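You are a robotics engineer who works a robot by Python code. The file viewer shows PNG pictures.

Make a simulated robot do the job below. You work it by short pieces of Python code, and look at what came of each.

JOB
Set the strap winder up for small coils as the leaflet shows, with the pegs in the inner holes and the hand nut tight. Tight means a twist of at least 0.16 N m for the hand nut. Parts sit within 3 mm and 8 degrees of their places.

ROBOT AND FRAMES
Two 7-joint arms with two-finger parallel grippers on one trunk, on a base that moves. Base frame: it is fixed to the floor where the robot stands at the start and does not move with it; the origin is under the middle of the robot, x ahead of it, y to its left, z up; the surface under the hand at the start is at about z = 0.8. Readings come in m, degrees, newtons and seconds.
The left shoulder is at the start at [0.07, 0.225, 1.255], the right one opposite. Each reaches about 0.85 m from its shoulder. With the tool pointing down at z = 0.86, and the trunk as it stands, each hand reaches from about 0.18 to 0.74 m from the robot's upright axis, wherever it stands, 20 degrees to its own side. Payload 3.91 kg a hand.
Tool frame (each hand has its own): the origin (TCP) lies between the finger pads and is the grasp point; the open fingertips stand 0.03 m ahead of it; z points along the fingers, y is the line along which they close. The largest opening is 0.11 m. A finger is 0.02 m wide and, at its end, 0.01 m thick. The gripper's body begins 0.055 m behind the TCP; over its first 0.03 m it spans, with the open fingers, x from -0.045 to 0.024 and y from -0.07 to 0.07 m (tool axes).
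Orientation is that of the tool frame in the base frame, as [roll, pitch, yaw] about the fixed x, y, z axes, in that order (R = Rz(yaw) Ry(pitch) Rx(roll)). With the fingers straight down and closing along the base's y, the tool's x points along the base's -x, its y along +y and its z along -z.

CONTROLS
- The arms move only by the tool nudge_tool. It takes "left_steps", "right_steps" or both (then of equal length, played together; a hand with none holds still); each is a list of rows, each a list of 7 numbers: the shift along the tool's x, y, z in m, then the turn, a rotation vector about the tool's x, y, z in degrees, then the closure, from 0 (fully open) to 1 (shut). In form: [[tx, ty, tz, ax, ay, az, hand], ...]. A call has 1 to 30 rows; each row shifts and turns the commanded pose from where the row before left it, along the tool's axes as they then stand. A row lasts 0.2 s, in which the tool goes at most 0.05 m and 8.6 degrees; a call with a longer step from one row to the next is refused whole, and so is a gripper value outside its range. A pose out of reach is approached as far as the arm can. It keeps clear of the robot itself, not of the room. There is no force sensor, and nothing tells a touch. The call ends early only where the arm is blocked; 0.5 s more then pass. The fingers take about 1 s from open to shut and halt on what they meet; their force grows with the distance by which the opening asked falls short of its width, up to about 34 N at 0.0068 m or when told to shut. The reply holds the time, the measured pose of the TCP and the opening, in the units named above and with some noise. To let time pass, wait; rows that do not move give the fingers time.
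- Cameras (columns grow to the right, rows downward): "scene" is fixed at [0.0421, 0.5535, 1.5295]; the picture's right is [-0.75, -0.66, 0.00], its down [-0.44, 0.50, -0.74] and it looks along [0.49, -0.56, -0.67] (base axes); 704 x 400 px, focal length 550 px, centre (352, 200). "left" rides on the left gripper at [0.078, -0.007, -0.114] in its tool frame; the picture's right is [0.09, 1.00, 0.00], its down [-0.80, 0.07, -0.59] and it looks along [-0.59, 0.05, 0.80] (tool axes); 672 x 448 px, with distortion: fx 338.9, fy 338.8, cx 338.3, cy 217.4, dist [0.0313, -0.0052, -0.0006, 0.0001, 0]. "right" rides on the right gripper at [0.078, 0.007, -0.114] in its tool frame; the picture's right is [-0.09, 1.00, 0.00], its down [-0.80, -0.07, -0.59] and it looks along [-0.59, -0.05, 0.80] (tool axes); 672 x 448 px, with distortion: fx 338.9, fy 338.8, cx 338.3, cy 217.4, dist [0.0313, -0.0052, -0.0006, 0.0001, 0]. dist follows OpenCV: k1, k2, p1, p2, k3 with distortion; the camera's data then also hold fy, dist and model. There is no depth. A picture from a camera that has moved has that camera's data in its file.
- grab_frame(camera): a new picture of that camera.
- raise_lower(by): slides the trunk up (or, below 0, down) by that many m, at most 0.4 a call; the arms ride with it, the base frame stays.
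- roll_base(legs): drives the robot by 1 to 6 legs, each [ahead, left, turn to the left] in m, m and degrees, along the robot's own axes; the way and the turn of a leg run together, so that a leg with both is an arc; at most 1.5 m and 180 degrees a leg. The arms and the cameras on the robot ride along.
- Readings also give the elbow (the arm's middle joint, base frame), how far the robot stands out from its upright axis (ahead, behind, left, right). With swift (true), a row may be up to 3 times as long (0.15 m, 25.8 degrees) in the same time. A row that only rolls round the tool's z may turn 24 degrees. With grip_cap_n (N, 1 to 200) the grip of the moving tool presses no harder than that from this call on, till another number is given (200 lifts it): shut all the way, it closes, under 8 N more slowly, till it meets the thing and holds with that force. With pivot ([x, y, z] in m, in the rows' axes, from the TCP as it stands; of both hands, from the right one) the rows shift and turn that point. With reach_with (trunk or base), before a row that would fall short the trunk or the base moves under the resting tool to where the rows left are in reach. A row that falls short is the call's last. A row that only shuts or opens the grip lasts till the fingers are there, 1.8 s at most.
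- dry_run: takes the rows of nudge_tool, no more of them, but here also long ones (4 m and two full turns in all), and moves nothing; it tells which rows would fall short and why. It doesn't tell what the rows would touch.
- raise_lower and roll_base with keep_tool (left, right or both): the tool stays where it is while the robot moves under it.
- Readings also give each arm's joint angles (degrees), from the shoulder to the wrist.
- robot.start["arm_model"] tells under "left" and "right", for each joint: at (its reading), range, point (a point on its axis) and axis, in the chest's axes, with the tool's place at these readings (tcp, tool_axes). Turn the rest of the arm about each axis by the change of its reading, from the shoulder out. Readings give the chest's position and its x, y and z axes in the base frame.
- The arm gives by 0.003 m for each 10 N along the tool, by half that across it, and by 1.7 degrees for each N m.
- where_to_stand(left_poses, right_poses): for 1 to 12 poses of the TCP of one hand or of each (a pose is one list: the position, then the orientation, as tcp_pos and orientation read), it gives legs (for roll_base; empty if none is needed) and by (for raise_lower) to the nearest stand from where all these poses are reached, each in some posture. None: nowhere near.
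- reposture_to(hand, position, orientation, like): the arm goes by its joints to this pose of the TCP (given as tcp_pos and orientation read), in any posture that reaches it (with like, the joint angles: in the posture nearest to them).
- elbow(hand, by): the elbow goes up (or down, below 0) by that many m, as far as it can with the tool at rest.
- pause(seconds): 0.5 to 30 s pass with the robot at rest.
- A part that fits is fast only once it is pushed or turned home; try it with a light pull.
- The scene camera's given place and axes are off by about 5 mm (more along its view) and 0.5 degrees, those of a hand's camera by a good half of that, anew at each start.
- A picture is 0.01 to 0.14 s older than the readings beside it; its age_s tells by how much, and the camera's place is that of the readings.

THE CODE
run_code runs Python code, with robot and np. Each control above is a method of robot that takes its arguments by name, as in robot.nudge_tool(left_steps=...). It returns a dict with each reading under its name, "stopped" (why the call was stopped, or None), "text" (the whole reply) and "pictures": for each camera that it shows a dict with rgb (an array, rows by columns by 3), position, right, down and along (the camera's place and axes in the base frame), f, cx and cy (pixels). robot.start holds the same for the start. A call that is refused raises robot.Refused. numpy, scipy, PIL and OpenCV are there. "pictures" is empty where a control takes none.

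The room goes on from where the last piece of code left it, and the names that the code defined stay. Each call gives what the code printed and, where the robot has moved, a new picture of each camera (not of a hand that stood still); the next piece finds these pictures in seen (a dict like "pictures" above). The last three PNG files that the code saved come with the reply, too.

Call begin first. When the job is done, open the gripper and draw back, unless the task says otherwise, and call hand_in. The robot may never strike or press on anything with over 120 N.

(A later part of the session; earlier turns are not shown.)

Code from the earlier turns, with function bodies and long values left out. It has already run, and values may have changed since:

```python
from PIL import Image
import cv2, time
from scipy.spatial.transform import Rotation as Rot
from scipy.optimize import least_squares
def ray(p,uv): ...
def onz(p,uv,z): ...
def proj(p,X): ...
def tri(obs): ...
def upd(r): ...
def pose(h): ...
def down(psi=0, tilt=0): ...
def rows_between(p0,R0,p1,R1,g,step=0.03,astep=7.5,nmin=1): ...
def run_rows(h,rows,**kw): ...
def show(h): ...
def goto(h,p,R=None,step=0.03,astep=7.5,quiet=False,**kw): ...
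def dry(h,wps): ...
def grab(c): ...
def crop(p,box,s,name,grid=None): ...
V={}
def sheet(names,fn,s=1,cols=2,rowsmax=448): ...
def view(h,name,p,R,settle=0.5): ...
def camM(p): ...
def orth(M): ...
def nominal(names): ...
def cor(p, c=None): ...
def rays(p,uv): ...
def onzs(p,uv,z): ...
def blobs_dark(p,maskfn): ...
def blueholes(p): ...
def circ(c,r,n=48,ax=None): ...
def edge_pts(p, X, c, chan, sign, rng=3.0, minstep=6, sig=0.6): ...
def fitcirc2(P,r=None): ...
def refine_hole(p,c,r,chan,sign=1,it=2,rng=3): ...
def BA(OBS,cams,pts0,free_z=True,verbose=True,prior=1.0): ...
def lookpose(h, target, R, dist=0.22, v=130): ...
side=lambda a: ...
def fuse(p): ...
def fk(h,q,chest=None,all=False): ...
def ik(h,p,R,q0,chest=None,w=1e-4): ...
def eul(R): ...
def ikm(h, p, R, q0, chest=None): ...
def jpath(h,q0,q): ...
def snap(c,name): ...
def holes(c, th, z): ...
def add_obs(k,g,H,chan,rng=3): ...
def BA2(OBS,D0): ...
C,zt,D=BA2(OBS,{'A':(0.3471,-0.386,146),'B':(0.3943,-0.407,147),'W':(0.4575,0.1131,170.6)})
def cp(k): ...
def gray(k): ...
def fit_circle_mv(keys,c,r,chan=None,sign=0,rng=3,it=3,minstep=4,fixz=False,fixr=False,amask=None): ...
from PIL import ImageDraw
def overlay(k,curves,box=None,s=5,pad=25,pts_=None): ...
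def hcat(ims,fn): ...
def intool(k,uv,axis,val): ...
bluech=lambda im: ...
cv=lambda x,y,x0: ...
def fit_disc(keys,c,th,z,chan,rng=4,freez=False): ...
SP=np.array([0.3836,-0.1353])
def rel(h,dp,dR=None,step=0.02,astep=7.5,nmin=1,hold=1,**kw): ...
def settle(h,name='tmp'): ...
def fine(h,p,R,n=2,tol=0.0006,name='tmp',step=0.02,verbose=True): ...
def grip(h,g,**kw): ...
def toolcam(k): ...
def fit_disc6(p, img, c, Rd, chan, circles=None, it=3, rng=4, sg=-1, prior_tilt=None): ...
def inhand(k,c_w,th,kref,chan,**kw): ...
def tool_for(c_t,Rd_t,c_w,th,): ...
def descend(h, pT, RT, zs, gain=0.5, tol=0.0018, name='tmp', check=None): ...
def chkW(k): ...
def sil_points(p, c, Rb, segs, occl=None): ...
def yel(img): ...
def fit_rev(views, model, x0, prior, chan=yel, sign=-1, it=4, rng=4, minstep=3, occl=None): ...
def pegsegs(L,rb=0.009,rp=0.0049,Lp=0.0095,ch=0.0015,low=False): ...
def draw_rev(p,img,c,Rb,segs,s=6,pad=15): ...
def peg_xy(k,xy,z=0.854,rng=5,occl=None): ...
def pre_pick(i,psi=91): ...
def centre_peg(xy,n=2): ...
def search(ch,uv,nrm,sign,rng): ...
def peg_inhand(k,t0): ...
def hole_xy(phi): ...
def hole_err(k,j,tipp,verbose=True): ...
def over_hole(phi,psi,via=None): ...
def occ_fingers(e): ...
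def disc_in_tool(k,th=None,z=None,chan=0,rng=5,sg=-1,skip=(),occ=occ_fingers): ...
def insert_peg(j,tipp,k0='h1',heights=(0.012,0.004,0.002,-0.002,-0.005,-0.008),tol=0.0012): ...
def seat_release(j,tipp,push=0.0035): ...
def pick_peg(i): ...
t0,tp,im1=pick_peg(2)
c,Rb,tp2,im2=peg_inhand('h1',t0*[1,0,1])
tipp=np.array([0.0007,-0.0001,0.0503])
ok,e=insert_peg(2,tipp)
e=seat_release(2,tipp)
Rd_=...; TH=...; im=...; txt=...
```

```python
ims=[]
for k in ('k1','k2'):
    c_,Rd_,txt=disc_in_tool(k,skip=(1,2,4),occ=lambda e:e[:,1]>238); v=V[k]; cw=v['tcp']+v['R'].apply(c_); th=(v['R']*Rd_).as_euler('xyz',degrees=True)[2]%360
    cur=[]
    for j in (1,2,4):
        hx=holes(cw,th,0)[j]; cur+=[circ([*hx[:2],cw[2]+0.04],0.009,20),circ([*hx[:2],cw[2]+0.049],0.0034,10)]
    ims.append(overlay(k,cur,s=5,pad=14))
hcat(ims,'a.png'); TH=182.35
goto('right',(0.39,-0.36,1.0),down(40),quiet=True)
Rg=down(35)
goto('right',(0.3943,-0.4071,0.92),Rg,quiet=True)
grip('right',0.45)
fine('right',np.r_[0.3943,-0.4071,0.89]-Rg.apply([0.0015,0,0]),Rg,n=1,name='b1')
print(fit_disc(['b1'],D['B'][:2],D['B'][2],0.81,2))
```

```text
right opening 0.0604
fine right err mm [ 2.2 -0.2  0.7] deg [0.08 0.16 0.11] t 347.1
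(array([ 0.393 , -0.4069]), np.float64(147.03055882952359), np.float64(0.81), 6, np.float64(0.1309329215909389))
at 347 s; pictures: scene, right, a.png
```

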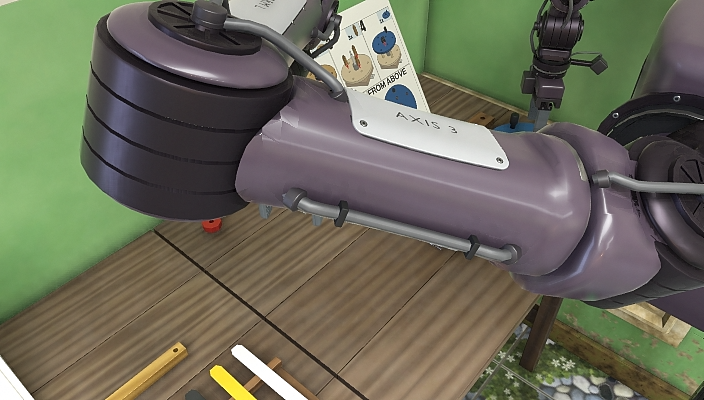

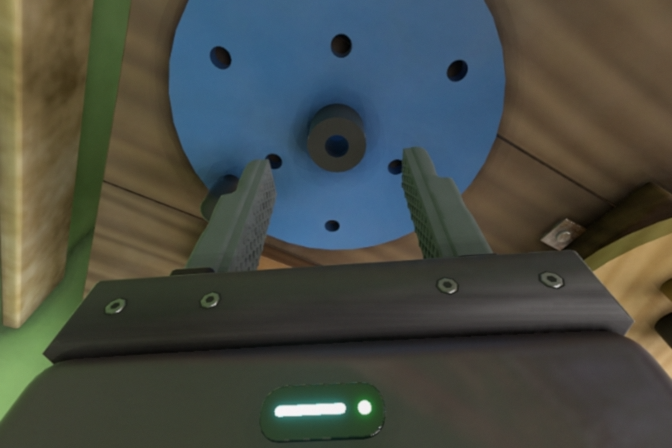

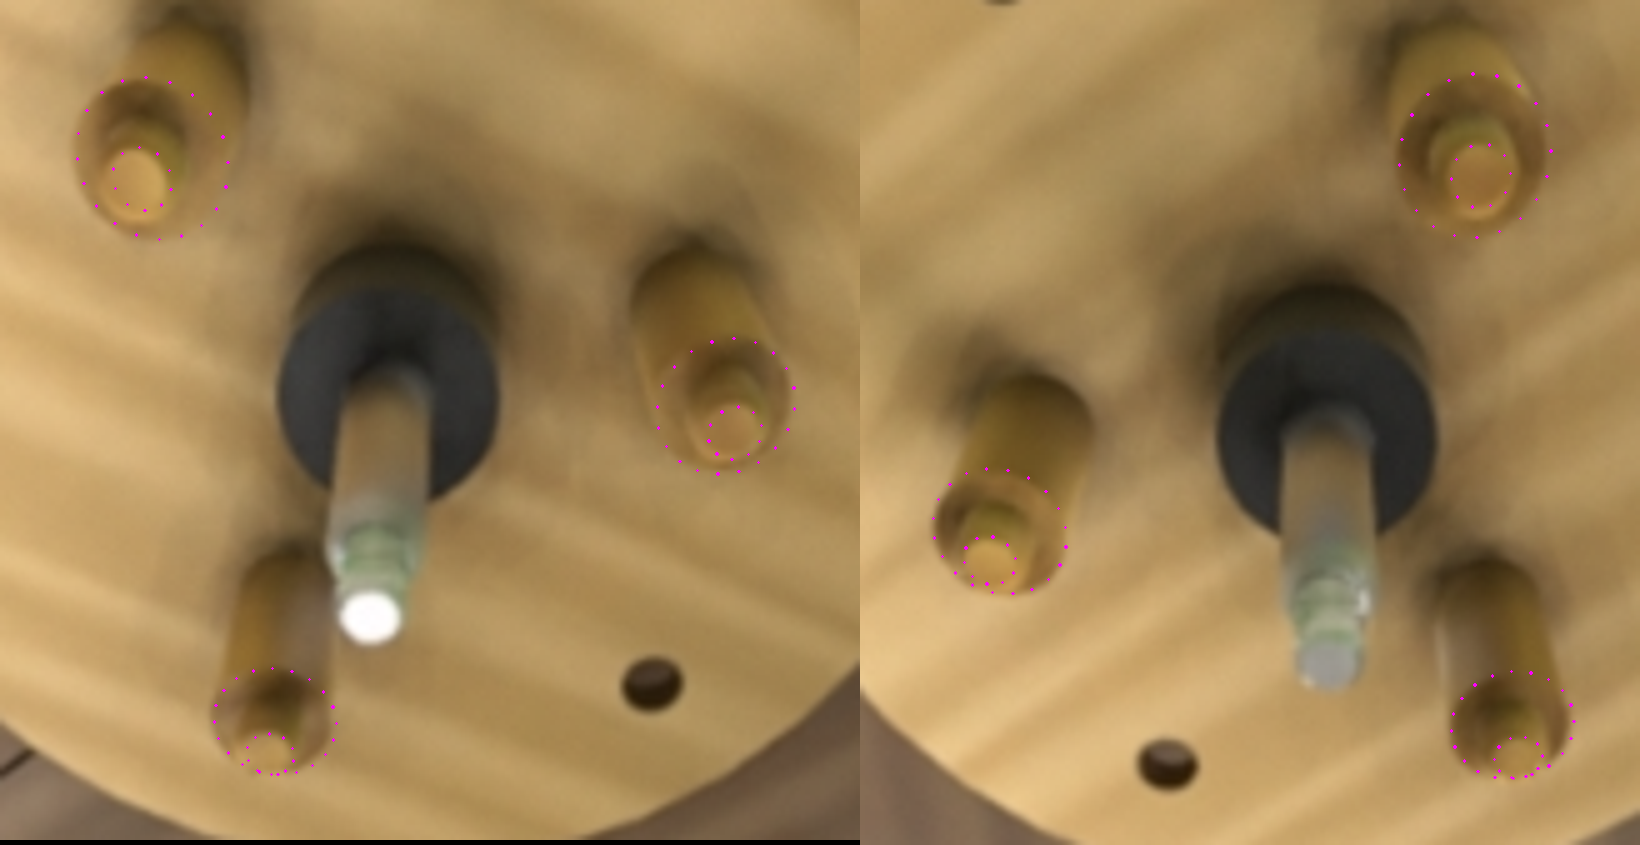

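```python
o=inhand('b1',[0.3935,-0.407,0.81],147,'b1',2)
tgt=np.array([0.0015,0,0.035])
rel('right',V['b1']['R'].apply(o[0]-tgt),step=0.012); settle('right','b2')
o=inhand('b2',[0.3943,-0.4071,0.81],147,'b2',2)
if np.abs(o[0]-tgt).max()>0.0008:
    rel('right',V['b2']['R'].apply(o[0]-tgt)); settle('right','b2'); o=inhand('b2',[0.3943,-0.4071,0.81],147,'b2',2)
assert np.abs(o[0]-tgt).max()<0.0016
grip('right',1.0)
rel('right',[0,0,0.02],step=0.01); rel('right',[0,0,0.06],step=0.02)
settle('right','b3')
cB,RB,_,u=fit_disc6(toolcam('b3'),V['b3']['rgb'],o[0],o[1],2); print(cB*1000,RB.apply([0,0,1]),RB.as_euler('xyz',degrees=True),_,u)
```

```text
b1 c mm [ 0.8  -0.32 79.6 ] axis [-0.0015 -0.0032 -1.    ] eul [-179.99    0.2    67.85] 3.914362452610981e-05 [(0, 36), (1, 36), (2, 29), (3, 36), (4, 30), (5, 36), (6, 51), (7, 36)]
b2 c mm [ 2.16 -0.46 36.36] axis [-0.0011 -0.0038 -1.    ] eul [179.97   0.22  67.81] 3.184736089513585e-05 [(0, 36), (1, 36), (2, 30), (3, 36), (6, 47), (7, 36)]
b2 c mm [ 1.43 -0.25 35.33] axis [-0.0009 -0.0037 -1.    ] eul [179.97   0.22  67.81] 2.944355560472337e-05 [(0, 36), (1, 36), (3, 36), (6, 47), (7, 36)]
right opening 0.0289
[ 1.8627 -0.2724 35.0748] [ 0.0011 -0.0007 -1.    ] [179.9245   0.014   67.7849] 3.124228803420465e-05 [(0, 36), (1, 36), (3, 36), (6, 48), (7, 36)]
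at 354 s; pictures: scene, right
```

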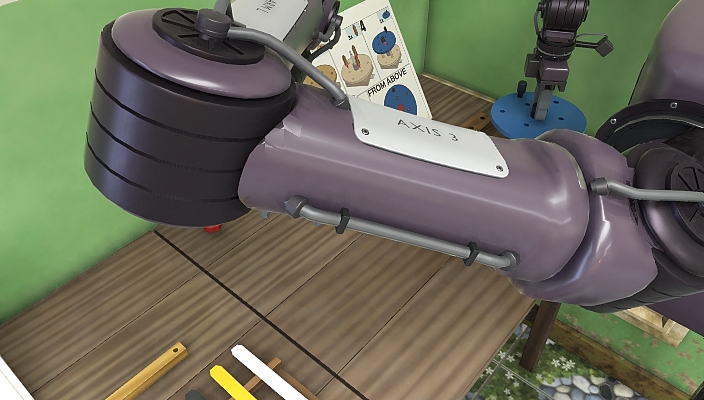

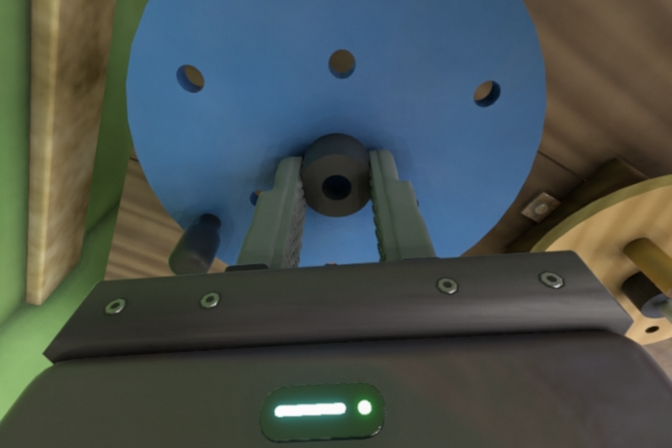

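```python
pB,RBs=tool_for(cB,RB,[*SP,0.900],TH); print(pB,eul(RBs))
goto('right',(0.394,-0.405,1.015),Rg,step=0.02)
goto('right',[pB[0],pB[1],1.015],RBs,step=0.02)
d=dry('left',[((0.39,0.09,0.96),down(270,30)),((0.3836,0.02,0.875),down(270,50))])
if 'every row' in d['text']:
    goto('left',(0.39,0.09,0.96),down(270,30)); grip('left',0); goto('left',(0.3836,0.02,0.875),down(270,50),step=0.02)
v=fine('right',[pB[0],pB[1],0.992],RBs,n=2,name='b4')
def chkB(k):
    o=fit_disc6(toolcam(k),V[k]['rgb'],cB,RB,2); th=(V[k]['R']*o[1]).as_euler('xyz',degrees=True); return f'inhand {(o[0]*1000).round(2)} {o[1].apply([0,0,1])} th {th[2]%360:.2f}'
print(chkB('b4'))
snap('left','o3')
cur=[circ([*SP,0.9387],0.004,12),circ([*SP,0.850],0.095,90),circ(v['tcp']+v['R'].apply(cB+[0,0,0.01]),0.095,90),circ(v['tcp']+v['R'].apply(cB+[0,0,0.01]),0.0064,12)]
overlay('o3',cur,box=(190,120,490,290),s=5).save('a.png')
```

```text
[ 0.384  -0.1334  0.9351] [-179.95853871434397, -0.06456887275191958, -109.86507106698166]
right pos [ 0.3941 -0.4045  1.0152] ori [179.8, 0.1, -145.0] open 0.0289 q [143.4, 78.0, -144.3, 112.6, -84.7, 8.3, 85.0] t 356.0
right pos [ 0.3838 -0.1331  1.0142] ori [-179.8, 0.0, -109.7] open 0.0289 q [125.2, 35.2, -123.2, 125.6, -64.6, 16.1, 105.5] t 360.0
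every row is in reach
left pos [0.3901 0.0909 0.9593] ori [179.6, 29.6, 89.5] open 0.0603 q [106.7, 54.3, -121.2, 124.7, -42.3, 8.9, 68.9] t 361.6
left opening 0.1101
left pos [0.3837 0.0199 0.8737] ori [-179.7, 50.1, 90.4] open 0.1101 q [81.2, 47.8, -122.4, 111.4, -12.8, 9.0, 55.6] t 364.9
fine right err mm [-0.3  0.2 -0.1] deg [ 0.31 -0.14  0.24] t 367.7
inhand [ 1.88 -0.26 34.62] [ 0.0121 -0.0002 -0.9999] th 182.13
at 368 s; pictures: scene, right, left, a.png
```

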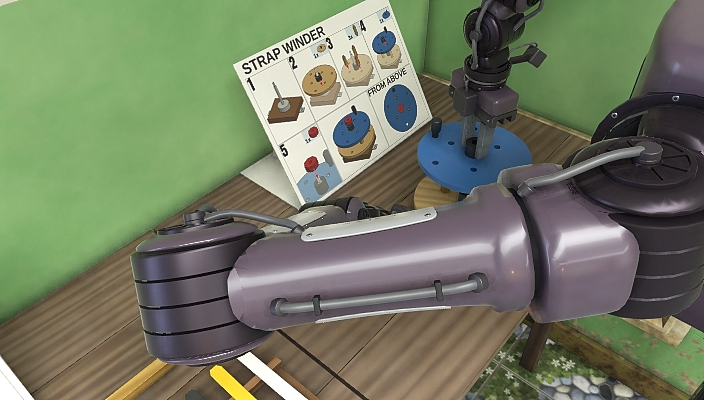

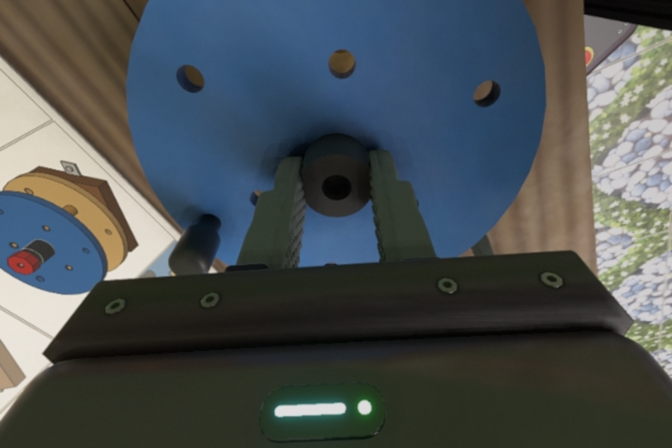

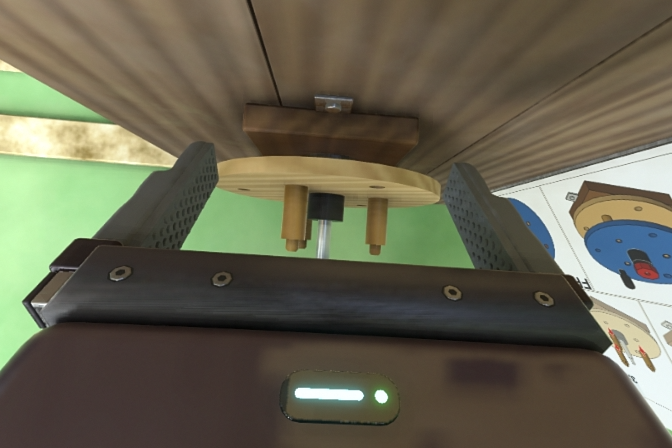

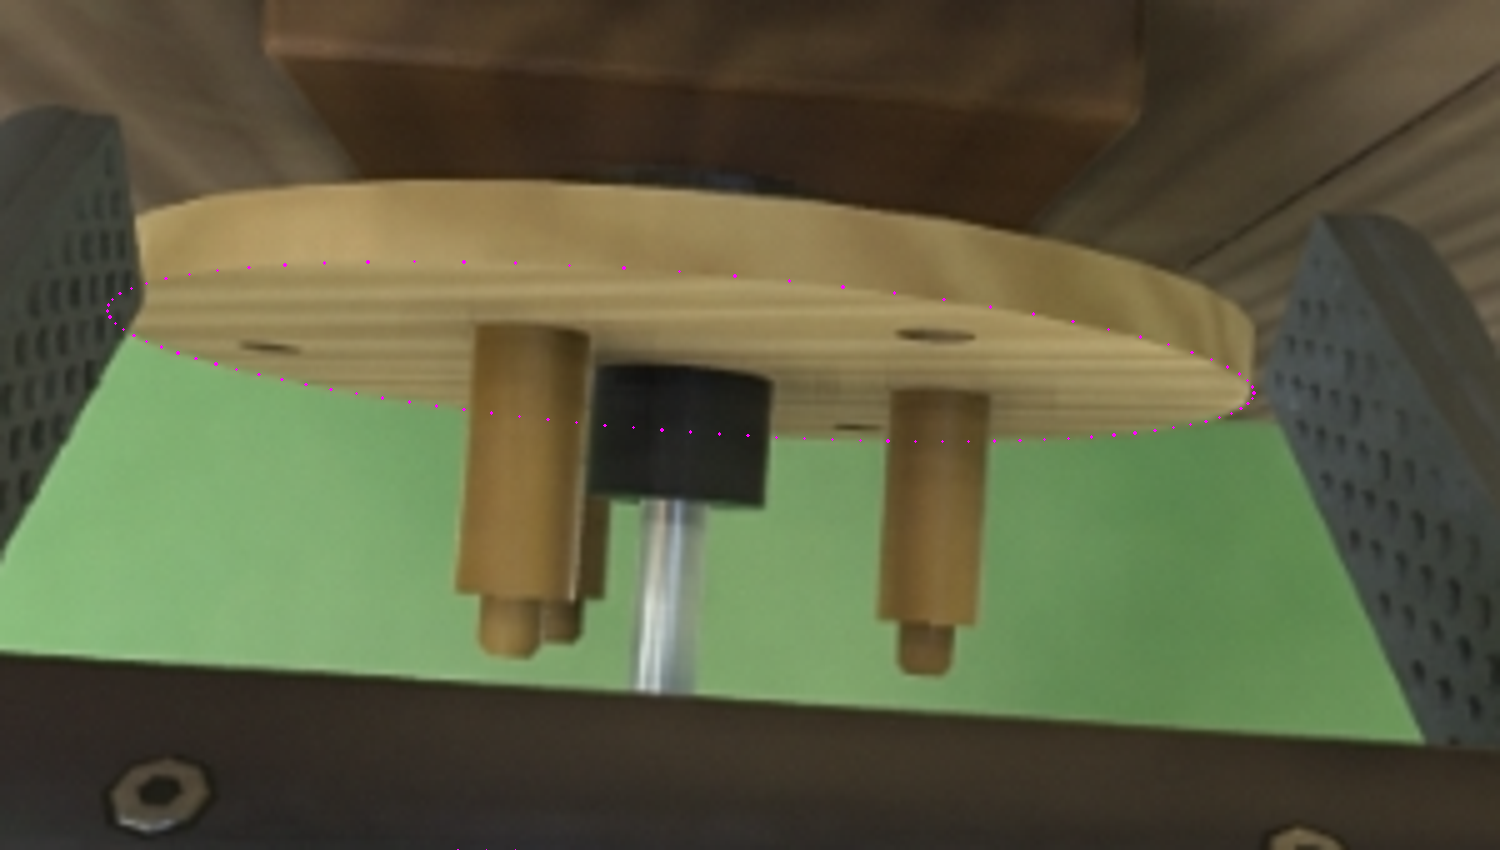

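```python
V['tmp']=V['b4']
rel('right',[0,0,0],Rot.from_rotvec(np.radians([0.2,-0.1,0.2])))
settle('right','tmp')
ok=descend('right',pB,RBs,[0.987,0.982,0.977,0.972,0.968,0.965,0.962,0.955,0.947],gain=0.4,check=chkB,tol=0.002)
snap('left','o3'); crop(V['o3'],(190,120,490,290),5,'a.png')
```

```text
z 0.9870 err mm [1.  0.7 0.6] deg [-0.31  0.21 -0.28] inhand [ 1.87 -0.26 34.72] [ 0.0087 -0.0008 -1.    ] th 182.09
z 0.9820 err mm [-0.8  0.6  0.6] deg [-0.24  0.16 -0.25] inhand [ 1.88 -0.26 34.65] [ 0.0105 -0.0006 -0.9999] th 182.14
z 0.9770 err mm [ 1.1 -0.5  0.5] deg [-0.31  0.17 -0.23] inhand [ 1.88 -0.27 34.52] [ 0.0141  0.0005 -0.9999] th 182.15
z 0.9720 err mm [ 0.1 -0.1  0.5] deg [-0.28  0.2  -0.24] inhand [ 1.88 -0.26 34.55] [ 0.0127 -0.0001 -0.9999] th 182.14
z 0.9680 err mm [-0.4 -0.2 -0.3] deg [-0.24  0.16 -0.26] inhand [ 1.88 -0.26 34.63] [ 0.0093 -0.0013 -1.    ] th 182.15
z 0.9650 err mm [-0.9  0.9 -0.3] deg [-0.05 -0.12  0.21] inhand [ 1.89 -0.25 34.59] [ 0.0114 -0.0006 -0.9999] th 182.61
z 0.9620 err mm [0.4 0.9 0.9] deg [ 0.02 -0.11  0.24] inhand [ 1.88 -0.24 34.55] [ 0.0111 -0.0005 -0.9999] th 182.65
z 0.9550 err mm [0.1 0.2 0.5] deg [ 0.   -0.16  0.33] inhand [ 1.87 -0.23 34.53] [ 0.0118  0.0003 -0.9999] th 182.71
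z 0.9470 err mm [ 0.2 -1.  -0.1] deg [ 0.07 -0.18  0.34] inhand [ 1.86 -0.24 34.48] [ 0.013   0.0001 -0.9999] th 182.72
at 380 s; pictures: scene, right, a.png
```

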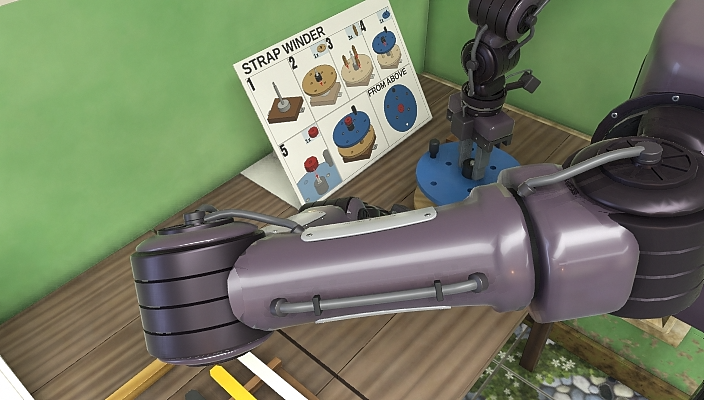

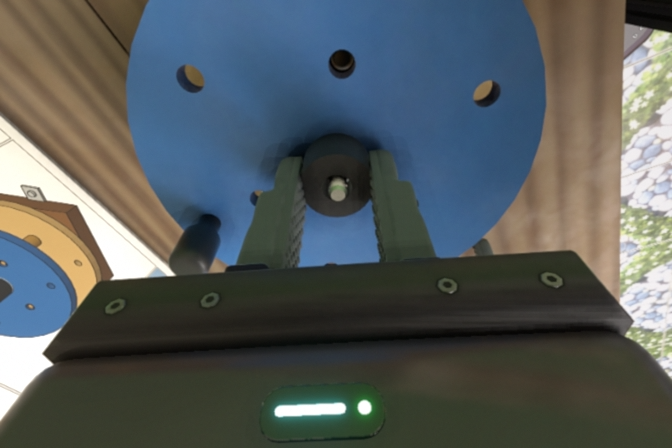

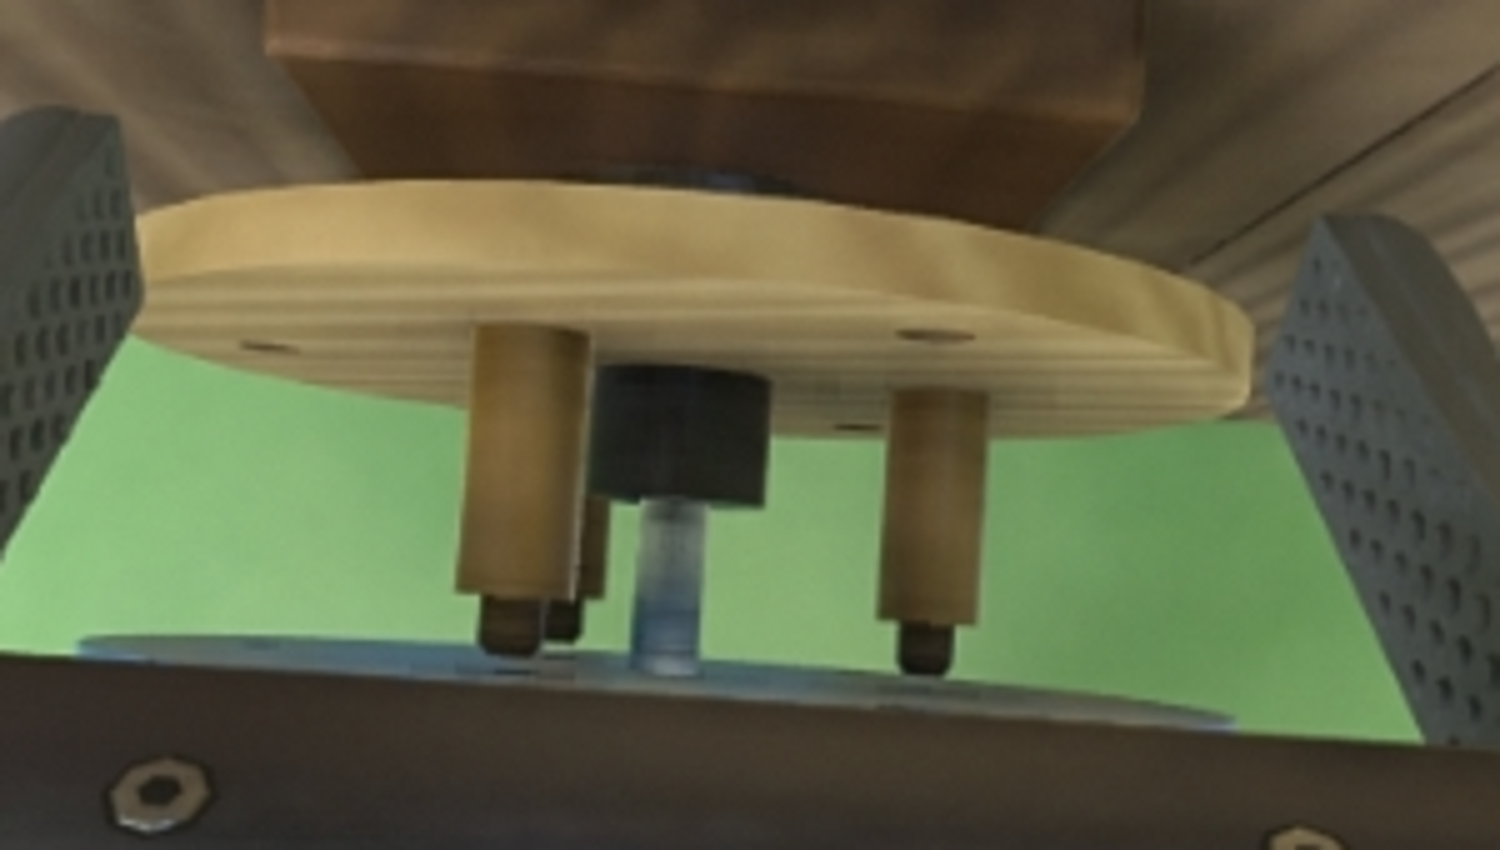

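```python
ok=descend('right',pB,RBs,[0.944,0.9415,0.939,0.9365,0.9345,0.933],gain=0.3,check=chkB,tol=0.002)
snap('left','o3'); crop(V['o3'],(190,120,490,290),5,'a.png')
```

```text
z 0.9440 err mm [-0.2 -0.4  0.8] deg [-0.02 -0.18  0.26] inhand [ 1.88 -0.25 34.45] [ 0.0139 -0.0002 -0.9999] th 182.64
z 0.9415 err mm [ 0.5 -0.3  1. ] deg [ 0.02 -0.09  0.22] inhand [ 1.88 -0.25 34.53] [ 0.0108 -0.0017 -0.9999] th 182.61
z 0.9390 err mm [ 0.1 -0.3  0.7] deg [ 0.02 -0.11  0.24] inhand [ 1.87 -0.26 34.67] [ 0.0093 -0.0022 -1.    ] th 182.66
z 0.9365 err mm [0.7 0.1 0.4] deg [ 0.02 -0.14  0.23] inhand [ 1.87 -0.25 34.71] [ 0.0094 -0.0012 -1.    ] th 182.65
z 0.9345 err mm [0.2 0.5 1.2] deg [-0.04 -0.19  0.23] inhand [ 1.87 -0.26 34.67] [ 0.0112 -0.0008 -0.9999] th 182.64
z 0.9330 err mm [0.3 0.5 2.6] deg [ 0.07 -0.14  0.23] inhand [ 1.87 -0.26 34.72] [ 0.0103 -0.001  -0.9999] th 182.64
LAG
at 386 s; pictures: scene, right, a.png
```

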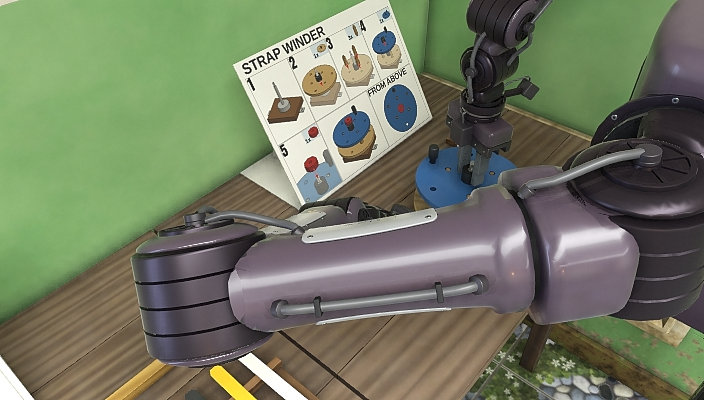

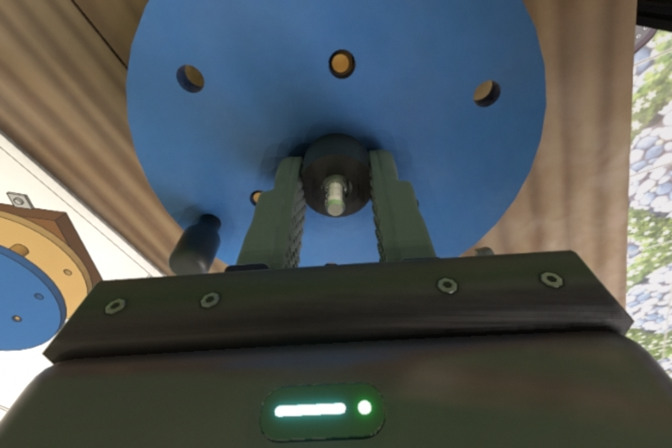

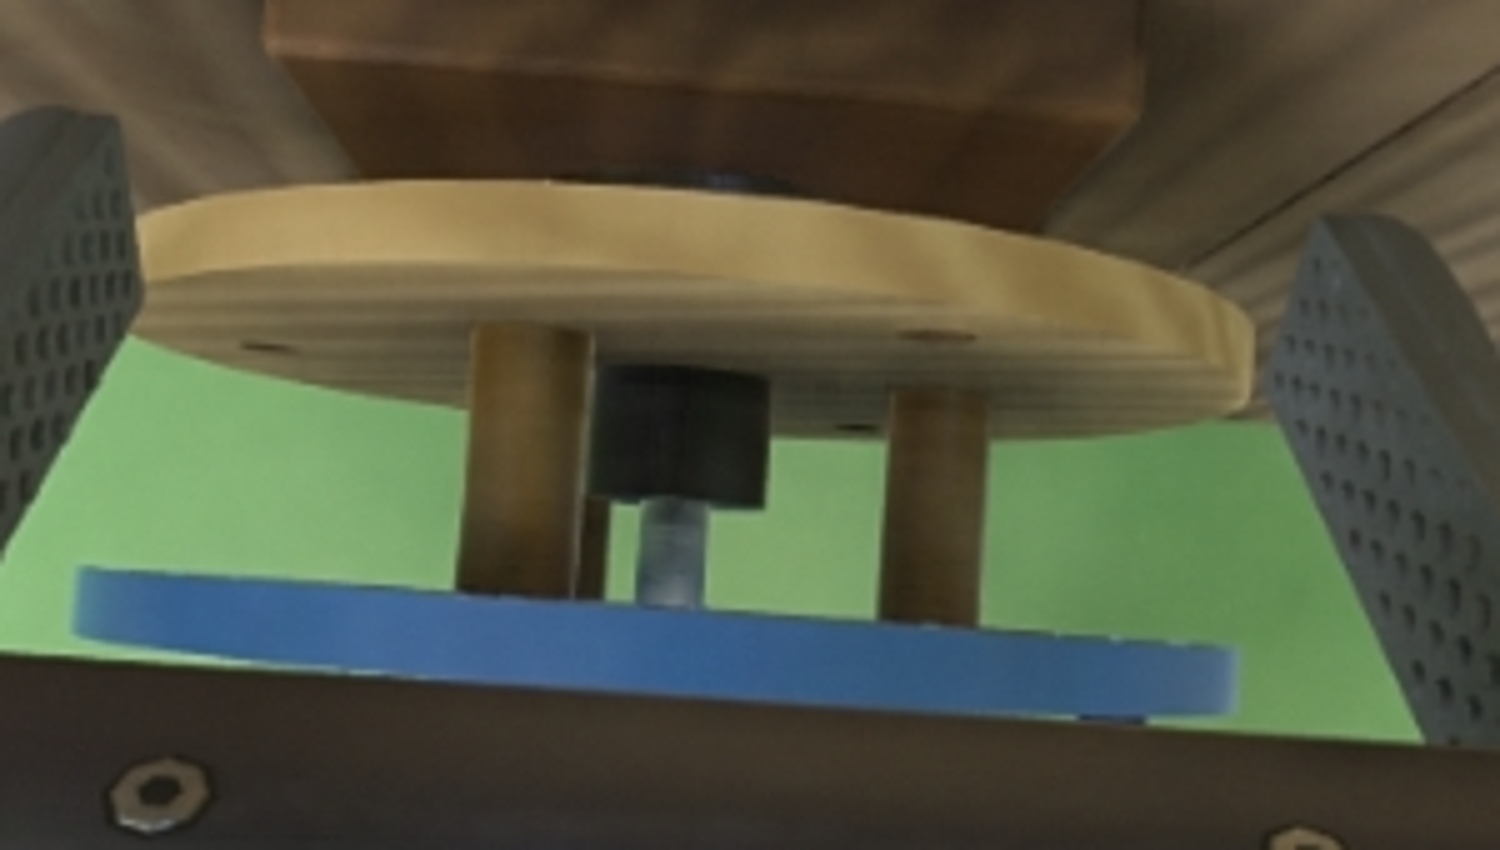

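```python
rel('right',[0,0,0.002])
grip('right',0.45)
rel('right',[0,0,0.065],step=0.015)
settle('right','b5'); print(fit_disc(['b5'],SP,182.6,0.900,2,freez=True))
snap('left','o4')
goto('left',(0.39,0.09,0.96),down(270,30),quiet=True)
goto('left',(0.55,0.17,0.96),down(330,20),quiet=True)
view('left','n1',(0.66,0.18,0.91),down(360,20))
crop(V['n1'],(260,60,420,220),6,'a.png')
print(robot.where_to_stand(left_poses=[[0.715,0.18,0.835]+eul(down(0))]))
```

```text
right opening 0.0601
(array([ 0.3835, -0.1356]), np.float64(182.622710001822), np.float64(0.8998317779806698), 6, np.float64(0.05862052388313889))
left pos [0.6614 0.1789 0.9088] ori [179.9, 19.8, 180.0] open 0.1101 q [89.6, 25.7, -111.2, 66.1, -55.4, -5.4, 132.3] t 395.9
{'stopped': None, 'text': 'legs: [[0.15, -0.15, 0.0]]\nby: -0.1', 'legs': [[0.15, -0.15, 0.0]], 'by': -0.1, 'pictures': {}}
at 396 s; pictures: scene, right, left, a.png
```

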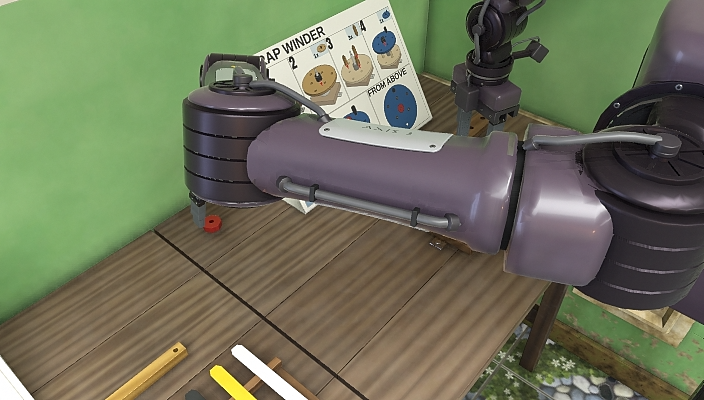

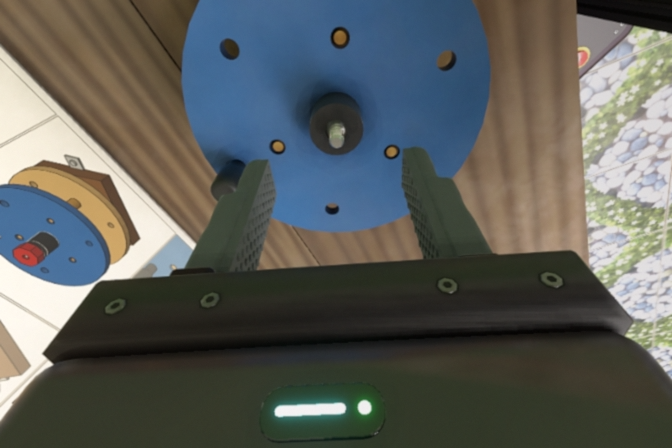

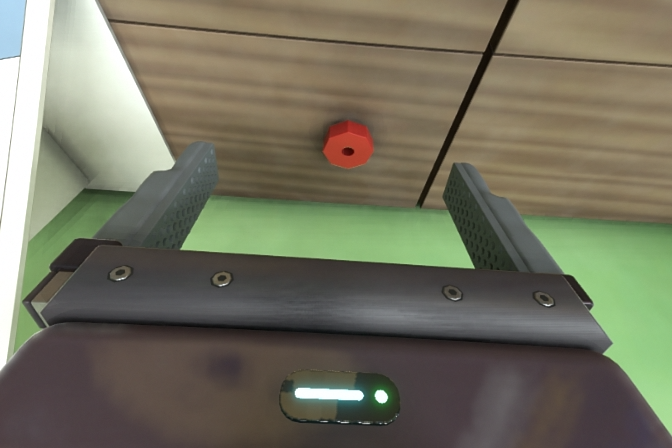

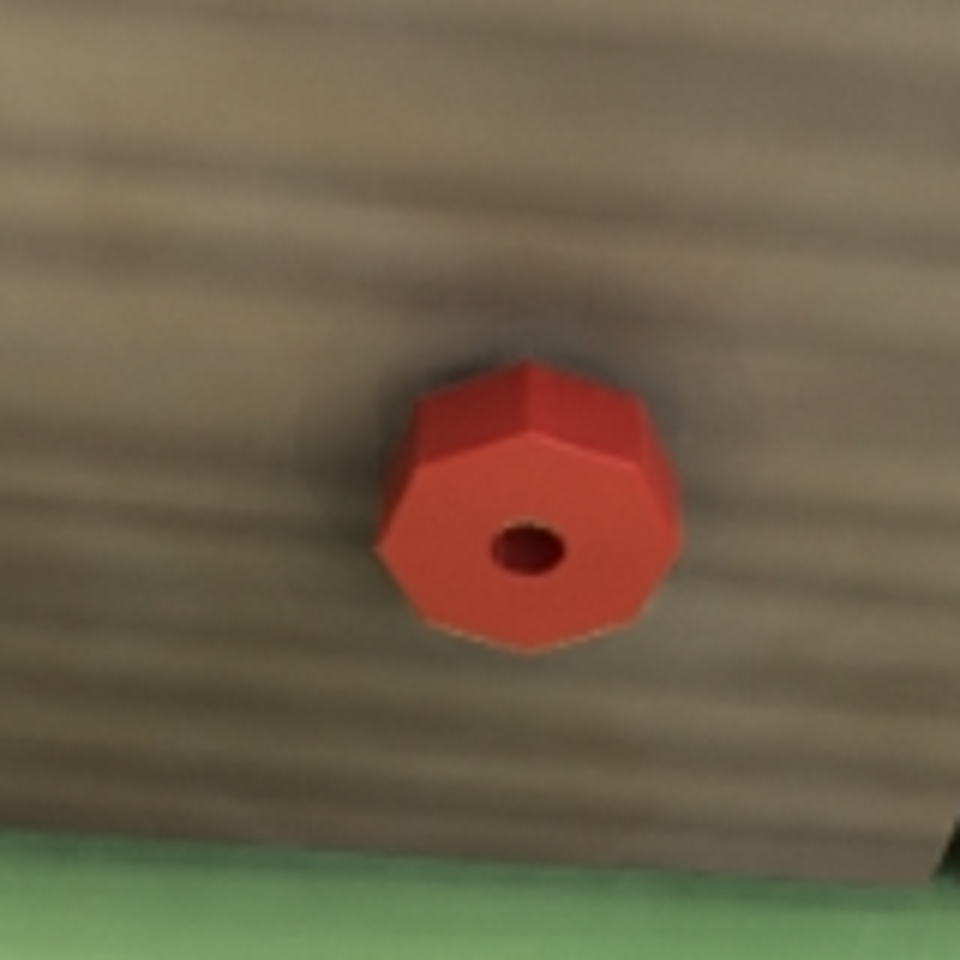

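```python
cvn=lambda q:(np.array(q,float)+0.5)/6-0.5+[260,60]
top=cvn([(530,432),(637,464),(684,545),(637,620),(527,654),(424,620),(376,548),(416,466)]); bot=cvn([(530,360),(641,398),(419,402)])
def octa(c,r,a,z): 
    t=np.radians(a+45*np.arange(8)); return np.c_[c[0]+r*np.cos(t),c[1]+r*np.sin(t),np.full(8,z)]
print(onzs(cp('n1'),top,0.816)[0])
def f(x):
    T=octa(x[:2],x[2],x[3]*1000,0.800+x[4]); B=octa(x[:2],x[2],x[3]*1000,0.800)
    idx=[0,7,6,5,4,3,2,1]
    return np.r_[(proj(cp('n1'),T[idx])-top).ravel(),(proj(cp('n1'),B[[0,7,1]])-bot).ravel()]
s=least_squares(f,[0.72,0.18,0.018,0.18,0.016],x_scale=0.001); print(s.x,np.abs(s.fun).max()); NUT=s.x
for tilt in (0,10,15,20):
    R=down(NUT[3]*1000-180-22.5,tilt); print(tilt,end=' '); dry('left',[(np.r_[NUT[:2],0.87],R),(np.r_[NUT[:2],0.835]-[0.03*np.sin(np.radians(tilt)),0,0],R)])
```

```text
[[0.7056 0.189  0.816 ]
 [0.709  0.2017 0.816 ]
 [0.7211 0.2092 0.816 ]
 [0.7345 0.2056 0.816 ]
 [0.7423 0.1926 0.816 ]
 [0.7375 0.1791 0.816 ]
 [0.7256 0.1726 0.816 ]
 [0.712  0.1765 0.816 ]]
[0.728  0.1913 0.0189 0.1866 0.0114] 0.8052892049309435
0 left hand would fall short: row 1, 2 (row 1: the arm is stretched; short by 0.016 m and 5.0 degrees; the last pose is in reach with the trunk moved by -0.15 m; with reach_with the robot looks for a place from which the rows are in reach)
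10 left hand would fall short: row 2 (row 2: the arm is stretched; short by 0.009 m and 0.0 degrees; the last pose is in reach with the trunk moved by -0.05 m; with reach_with the robot looks for a place from which the rows are in reach)
15 every row is in reach
20 every row is in reach
at 396 s; pictures: scene
```

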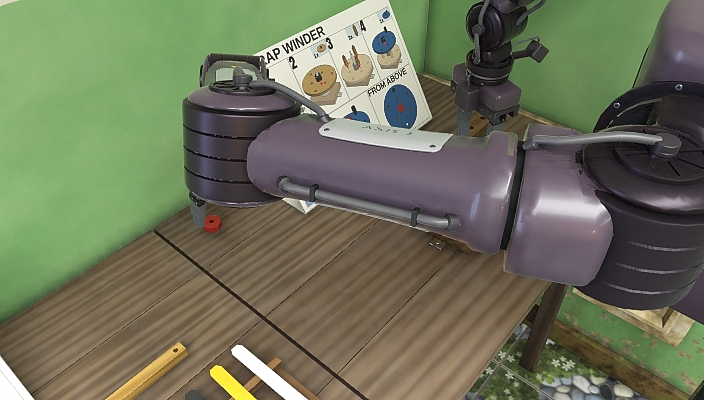

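```python
def red(img):
    im=img.astype(float); return 200*(im[...,0]-im[...,1])/(im[...,0]+im[...,1]+20)
def nut_fit(p,img,c,Rn,r=0.0189,h=0.012,free=(0,1,5),it=3,rng=5,occ=None,prior=None,hole=True):
    # nut frame: origin centre of top face, z up, x through a corner. silhouette + bore
    ch=red(img); g=img.astype(float)[...,0]; c=np.array(c,float); free=list(free)
    for k in range(it):
        Vx=np.r_[octa((0,0),r,0,0),octa((0,0),r,0,-h)]; uv=proj(p,Rn.apply(Vx)+c)
        hi=cv2.convexHull(uv.astype(np.float32),returnPoints=False).ravel(); cen=uv.mean(0); A=[];U=[];N=[]
        for a,b in zip(hi,np.roll(hi,-1)):
            L=np.linalg.norm(uv[a]-uv[b])
            if L<4: continue
            t=(uv[b]-uv[a])/L; n=np.array([t[1],-t[0]]); n*=np.sign(n@(uv[a]-cen))
            for fr in np.linspace(0.15,0.85,max(2,int(L/2))): A.append((a,b,fr));U.append(uv[a]+(uv[b]-uv[a])*fr);N.append(n)
        A=np.array(A);N=np.array(N); e,ok,st=search(ch,np.array(U),N,-1,rng if k==0 else 2.5); ok&=st>6
        if occ is not None: ok&=~occ(e)
        A,N,e=A[ok],N[ok],e[ok]
        eh,okh,_=edge_pts(p,Rn.apply(circ((0,0,0),0.0043,24))+c,c,g,1,3 if k==0 else 2,3); dh=rays(p,eh[okh]) if hole and okh.sum()>18 else None
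        def f(y):
            x=np.zeros(9); x[free]=y; R2=Rn*Rot.from_rotvec(x[3:6]*50); c2=c+x[:3]
            Vx=np.r_[octa((0,0),r+x[6],0,0),octa((0,0),r+x[6],0,-h-x[7])]
            P=Vx[A[:,0].astype(int)]*(1-A[:,2:])+Vx[A[:,1].astype(int)]*A[:,2:]
            out=[((proj(p,R2.apply(P)+c2)-e)*N).sum(1),y/0.01*0.3]
            if dh is not None:
                o=R2.inv().apply(p['position']-c2); d=R2.inv().apply(dh); Q=o+d*(-o[2]/d[:,2])[:,None]; rr=np.linalg.norm(Q[:,:2],axis=1); out.append((rr-rr.mean())*2000)
            return np.concatenate(out)
        s=least_squares(f,np.zeros(len(free)),x_scale=0.001,loss='soft_l1',f_scale=0.4); x=np.zeros(9); x[free]=s.x
        c=c+x[:3]; Rn=Rn*Rot.from_rotvec(x[3:6]*50); r+=x[6]; h+=x[7]
    return c,Rn,r,h,np.median(np.abs(s.fun)),len(e)
def draw_nut(p,img,c,Rn,r,h,s=6,pad=15):
    uv=proj(p,Rn.apply(np.r_[octa((0,0),r,0,0),octa((0,0),r,0,-h),circ((0,0,0),0.0043,16)])+c); box=(int(uv[:,0].min()-pad),int(uv[:,1].min()-pad),int(uv[:,0].max()+pad),int(uv[:,1].max()+pad))
    im=Image.fromarray(img).crop(box); im=im.resize((im.width*s,im.height*s),Image.BICUBIC); d=ImageDraw.Draw(im)
    for u,v in uv:
        x,y=(u+0.5-box[0])*s,(v+0.5-box[1])*s; d.ellipse((x-2,y-2,x+2,y+2),fill=(0,255,255))
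    return im
Rz=lambda a: Rot.from_euler('z',a,degrees=True)
o=nut_fit(cp('n1'),V['n1']['rgb'],[0.728,0.1913,0.812],Rz(6.6),free=(0,1,5,6,7)); print(o[0],o[1].as_euler('xyz',degrees=True),o[2:])
Rg=down(o[1].as_euler('xyz',degrees=True)[2]-22.5,18)
grip('left',0.45)
pg=np.r_[o[0][:2],0.8048]-Rg.apply([0.0015,0,0.03])-Rg.apply([0.0,0,0])*0
goto('left',pg+[0,0,0.05],Rg,step=0.02)
v=fine('left',pg+[0,0,0.025],Rg,n=1,name='n2'); show('left')
o2=nut_fit(cp('n2'),V['n2']['rgb'],o[0],o[1],free=(0,1,5,6,7)); print(o2[0],o2[1].as_euler('xyz',degrees=True),o2[2:])
hcat([draw_nut(cp('n1'),V['n1']['rgb'],*o[:4]),draw_nut(cp('n2'),V['n2']['rgb'],*o2[:4])],'a.png')
```

```text
[0.7278 0.1911 0.812 ] [0.     0.     6.7427] (np.float64(0.018578150411940275), np.float64(0.012368975121539567), np.float64(0.19958926593982176), 72)
left opening 0.0602
left pos [0.7202 0.193  0.8839] ori [-179.8, 18.2, 164.6] open 0.0602 q [85.3, 12.9, -116.9, 35.2, -50.5, 15.1, 107.2] t 399.8
fine left err mm [-0.9 -2.2 -1.1] deg [ 0.2  -0.01  0.39] t 401.8
left pos [0.7216 0.1955 0.8598] ori [-179.7, 18.0, 163.9] open 0.0602 q [81.7, 9.8, -118.2, 28.8, -48.3, 17.3, 105.5] t 401.8
[0.7261 0.1891 0.812 ] [0.     0.     6.8563] (np.float64(0.018999983027770714), np.float64(0.01212006389499268), np.float64(0.20019406636396042), 113)
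at 402 s; pictures: scene, left, a.png
```

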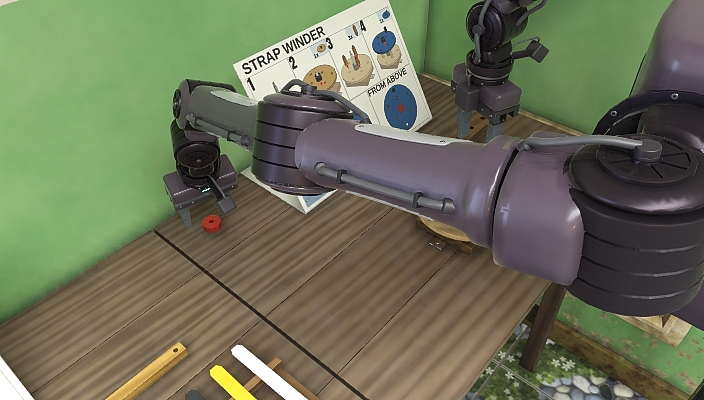

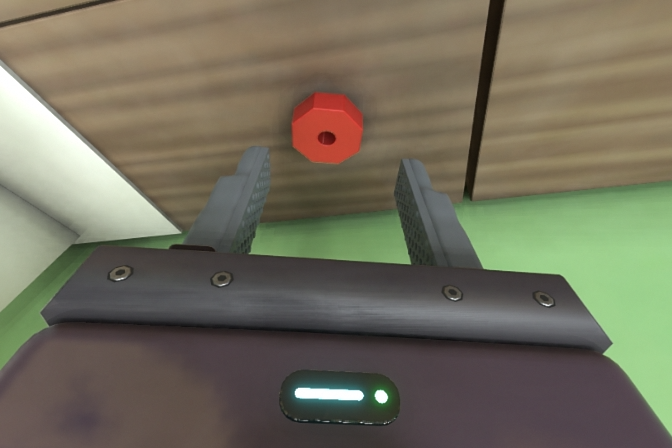

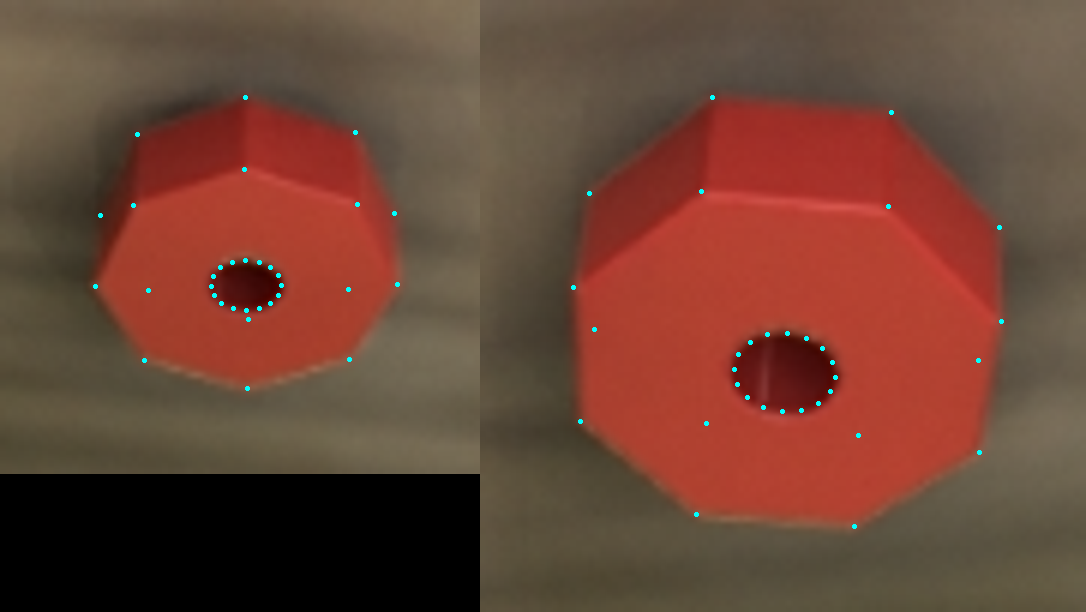

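```python
v=V['n2']; cn=o2[0].copy(); Rn=o2[1]
def tip_err(v,cn): return np.r_[cn[:2],0.8050]-(v['tcp']+v['R'].apply([0.0015,0,0.029]))
e=tip_err(v,cn); print(e); rel('left',e+[0,0,0.008],step=0.008); v=settle('left','n3')
o3=nut_fit(cp('n3'),V['n3']['rgb'],cn,Rn,free=(0,1,5,6,7)); print(o3[0],o3[1].as_euler('xyz',degrees=True),o3[2:]); e=tip_err(v,o3[0]); print(e)
rel('left',e,step=0.005); v=settle('left','n4')
o4=nut_fit(cp('n4'),V['n4']['rgb'],o3[0],Rn,free=(0,1,5,6,7)); print(o4[0],o4[1].as_euler('xyz',degrees=True),o4[2:]); e=tip_err(v,o4[0]); print(e); show('left')
```

```text
[-0.0023 -0.0042 -0.0269]
[0.7263 0.1891 0.812 ] [0.     0.     7.2352] (np.float64(0.019015193209721303), np.float64(0.011804397074450456), np.float64(0.38122099245415164), 114)
[-0.0003  0.0008 -0.0079]
[0.7263 0.1887 0.812 ] [0.     0.     6.9952] (np.float64(0.019050293803286066), np.float64(0.012006304704677112), np.float64(0.3025466782158631), 118)
[ 0.0009 -0.0004 -0.0001]
left pos [0.7187 0.191  0.8335] ori [-179.9, 18.0, 164.0] open 0.0602 q [77.9, 6.6, -119.5, 22.7, -46.1, 18.9, 105.1] t 405.0
at 405 s; pictures: scene, left
```

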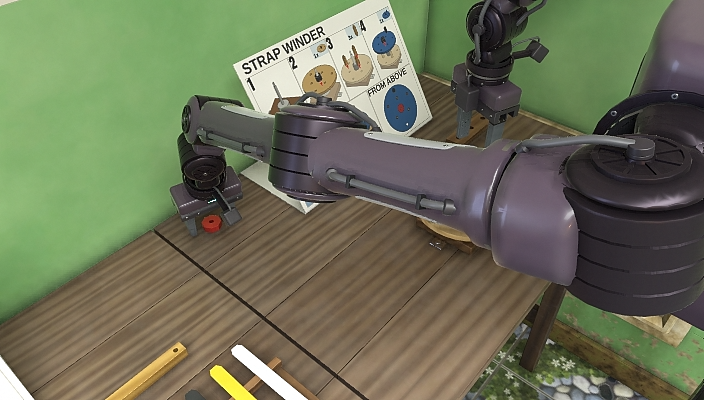

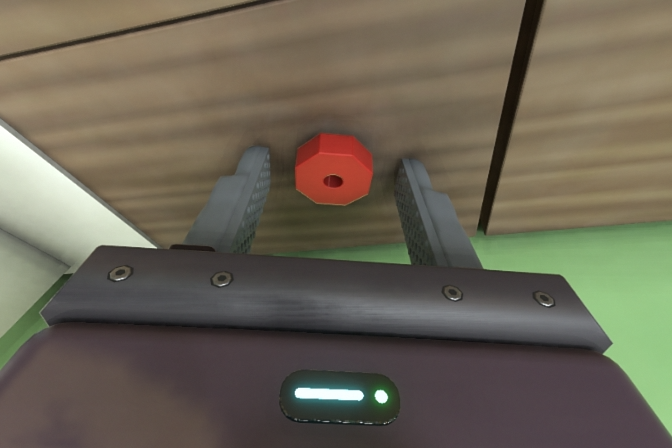

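```python
v=V['n4']; cN=v['R'].inv().apply(o4[0]-v['tcp']); RN=v['R'].inv()*o4[1]; zgrip=v['tcp'][2]
grip('left',1.0)
rel('left',[-0.005,0,0.02],step=0.008)
v=settle('left','n5'); show('left')
o5=nut_fit(toolcam('n5'),V['n5']['rgb'],cN,RN,r=0.019,free=(0,1,2,3,4,5)); print(cN*1000,o5[0]*1000,(v['R']*o5[1]).as_euler('xyz',degrees=True),o5[2:])
draw_nut(toolcam('n5'),V['n5']['rgb'],*o5[:4],pad=30).save('a.png')
```

```text
left opening 0.0325
left pos [0.7133 0.1914 0.8517] ori [-179.9, 17.9, 164.0] open 0.0325 q [81.3, 11.6, -115.8, 32.3, -48.7, 13.9, 105.3] t 409.0
[-1.5445 -0.1932 22.6967] [-1.8512  0.4878 21.4245] [0.2328 1.2712 7.1421] (np.float64(0.019), np.float64(0.012), np.float64(0.20248724872517615), 118)
at 409 s; pictures: scene, left, a.png
```

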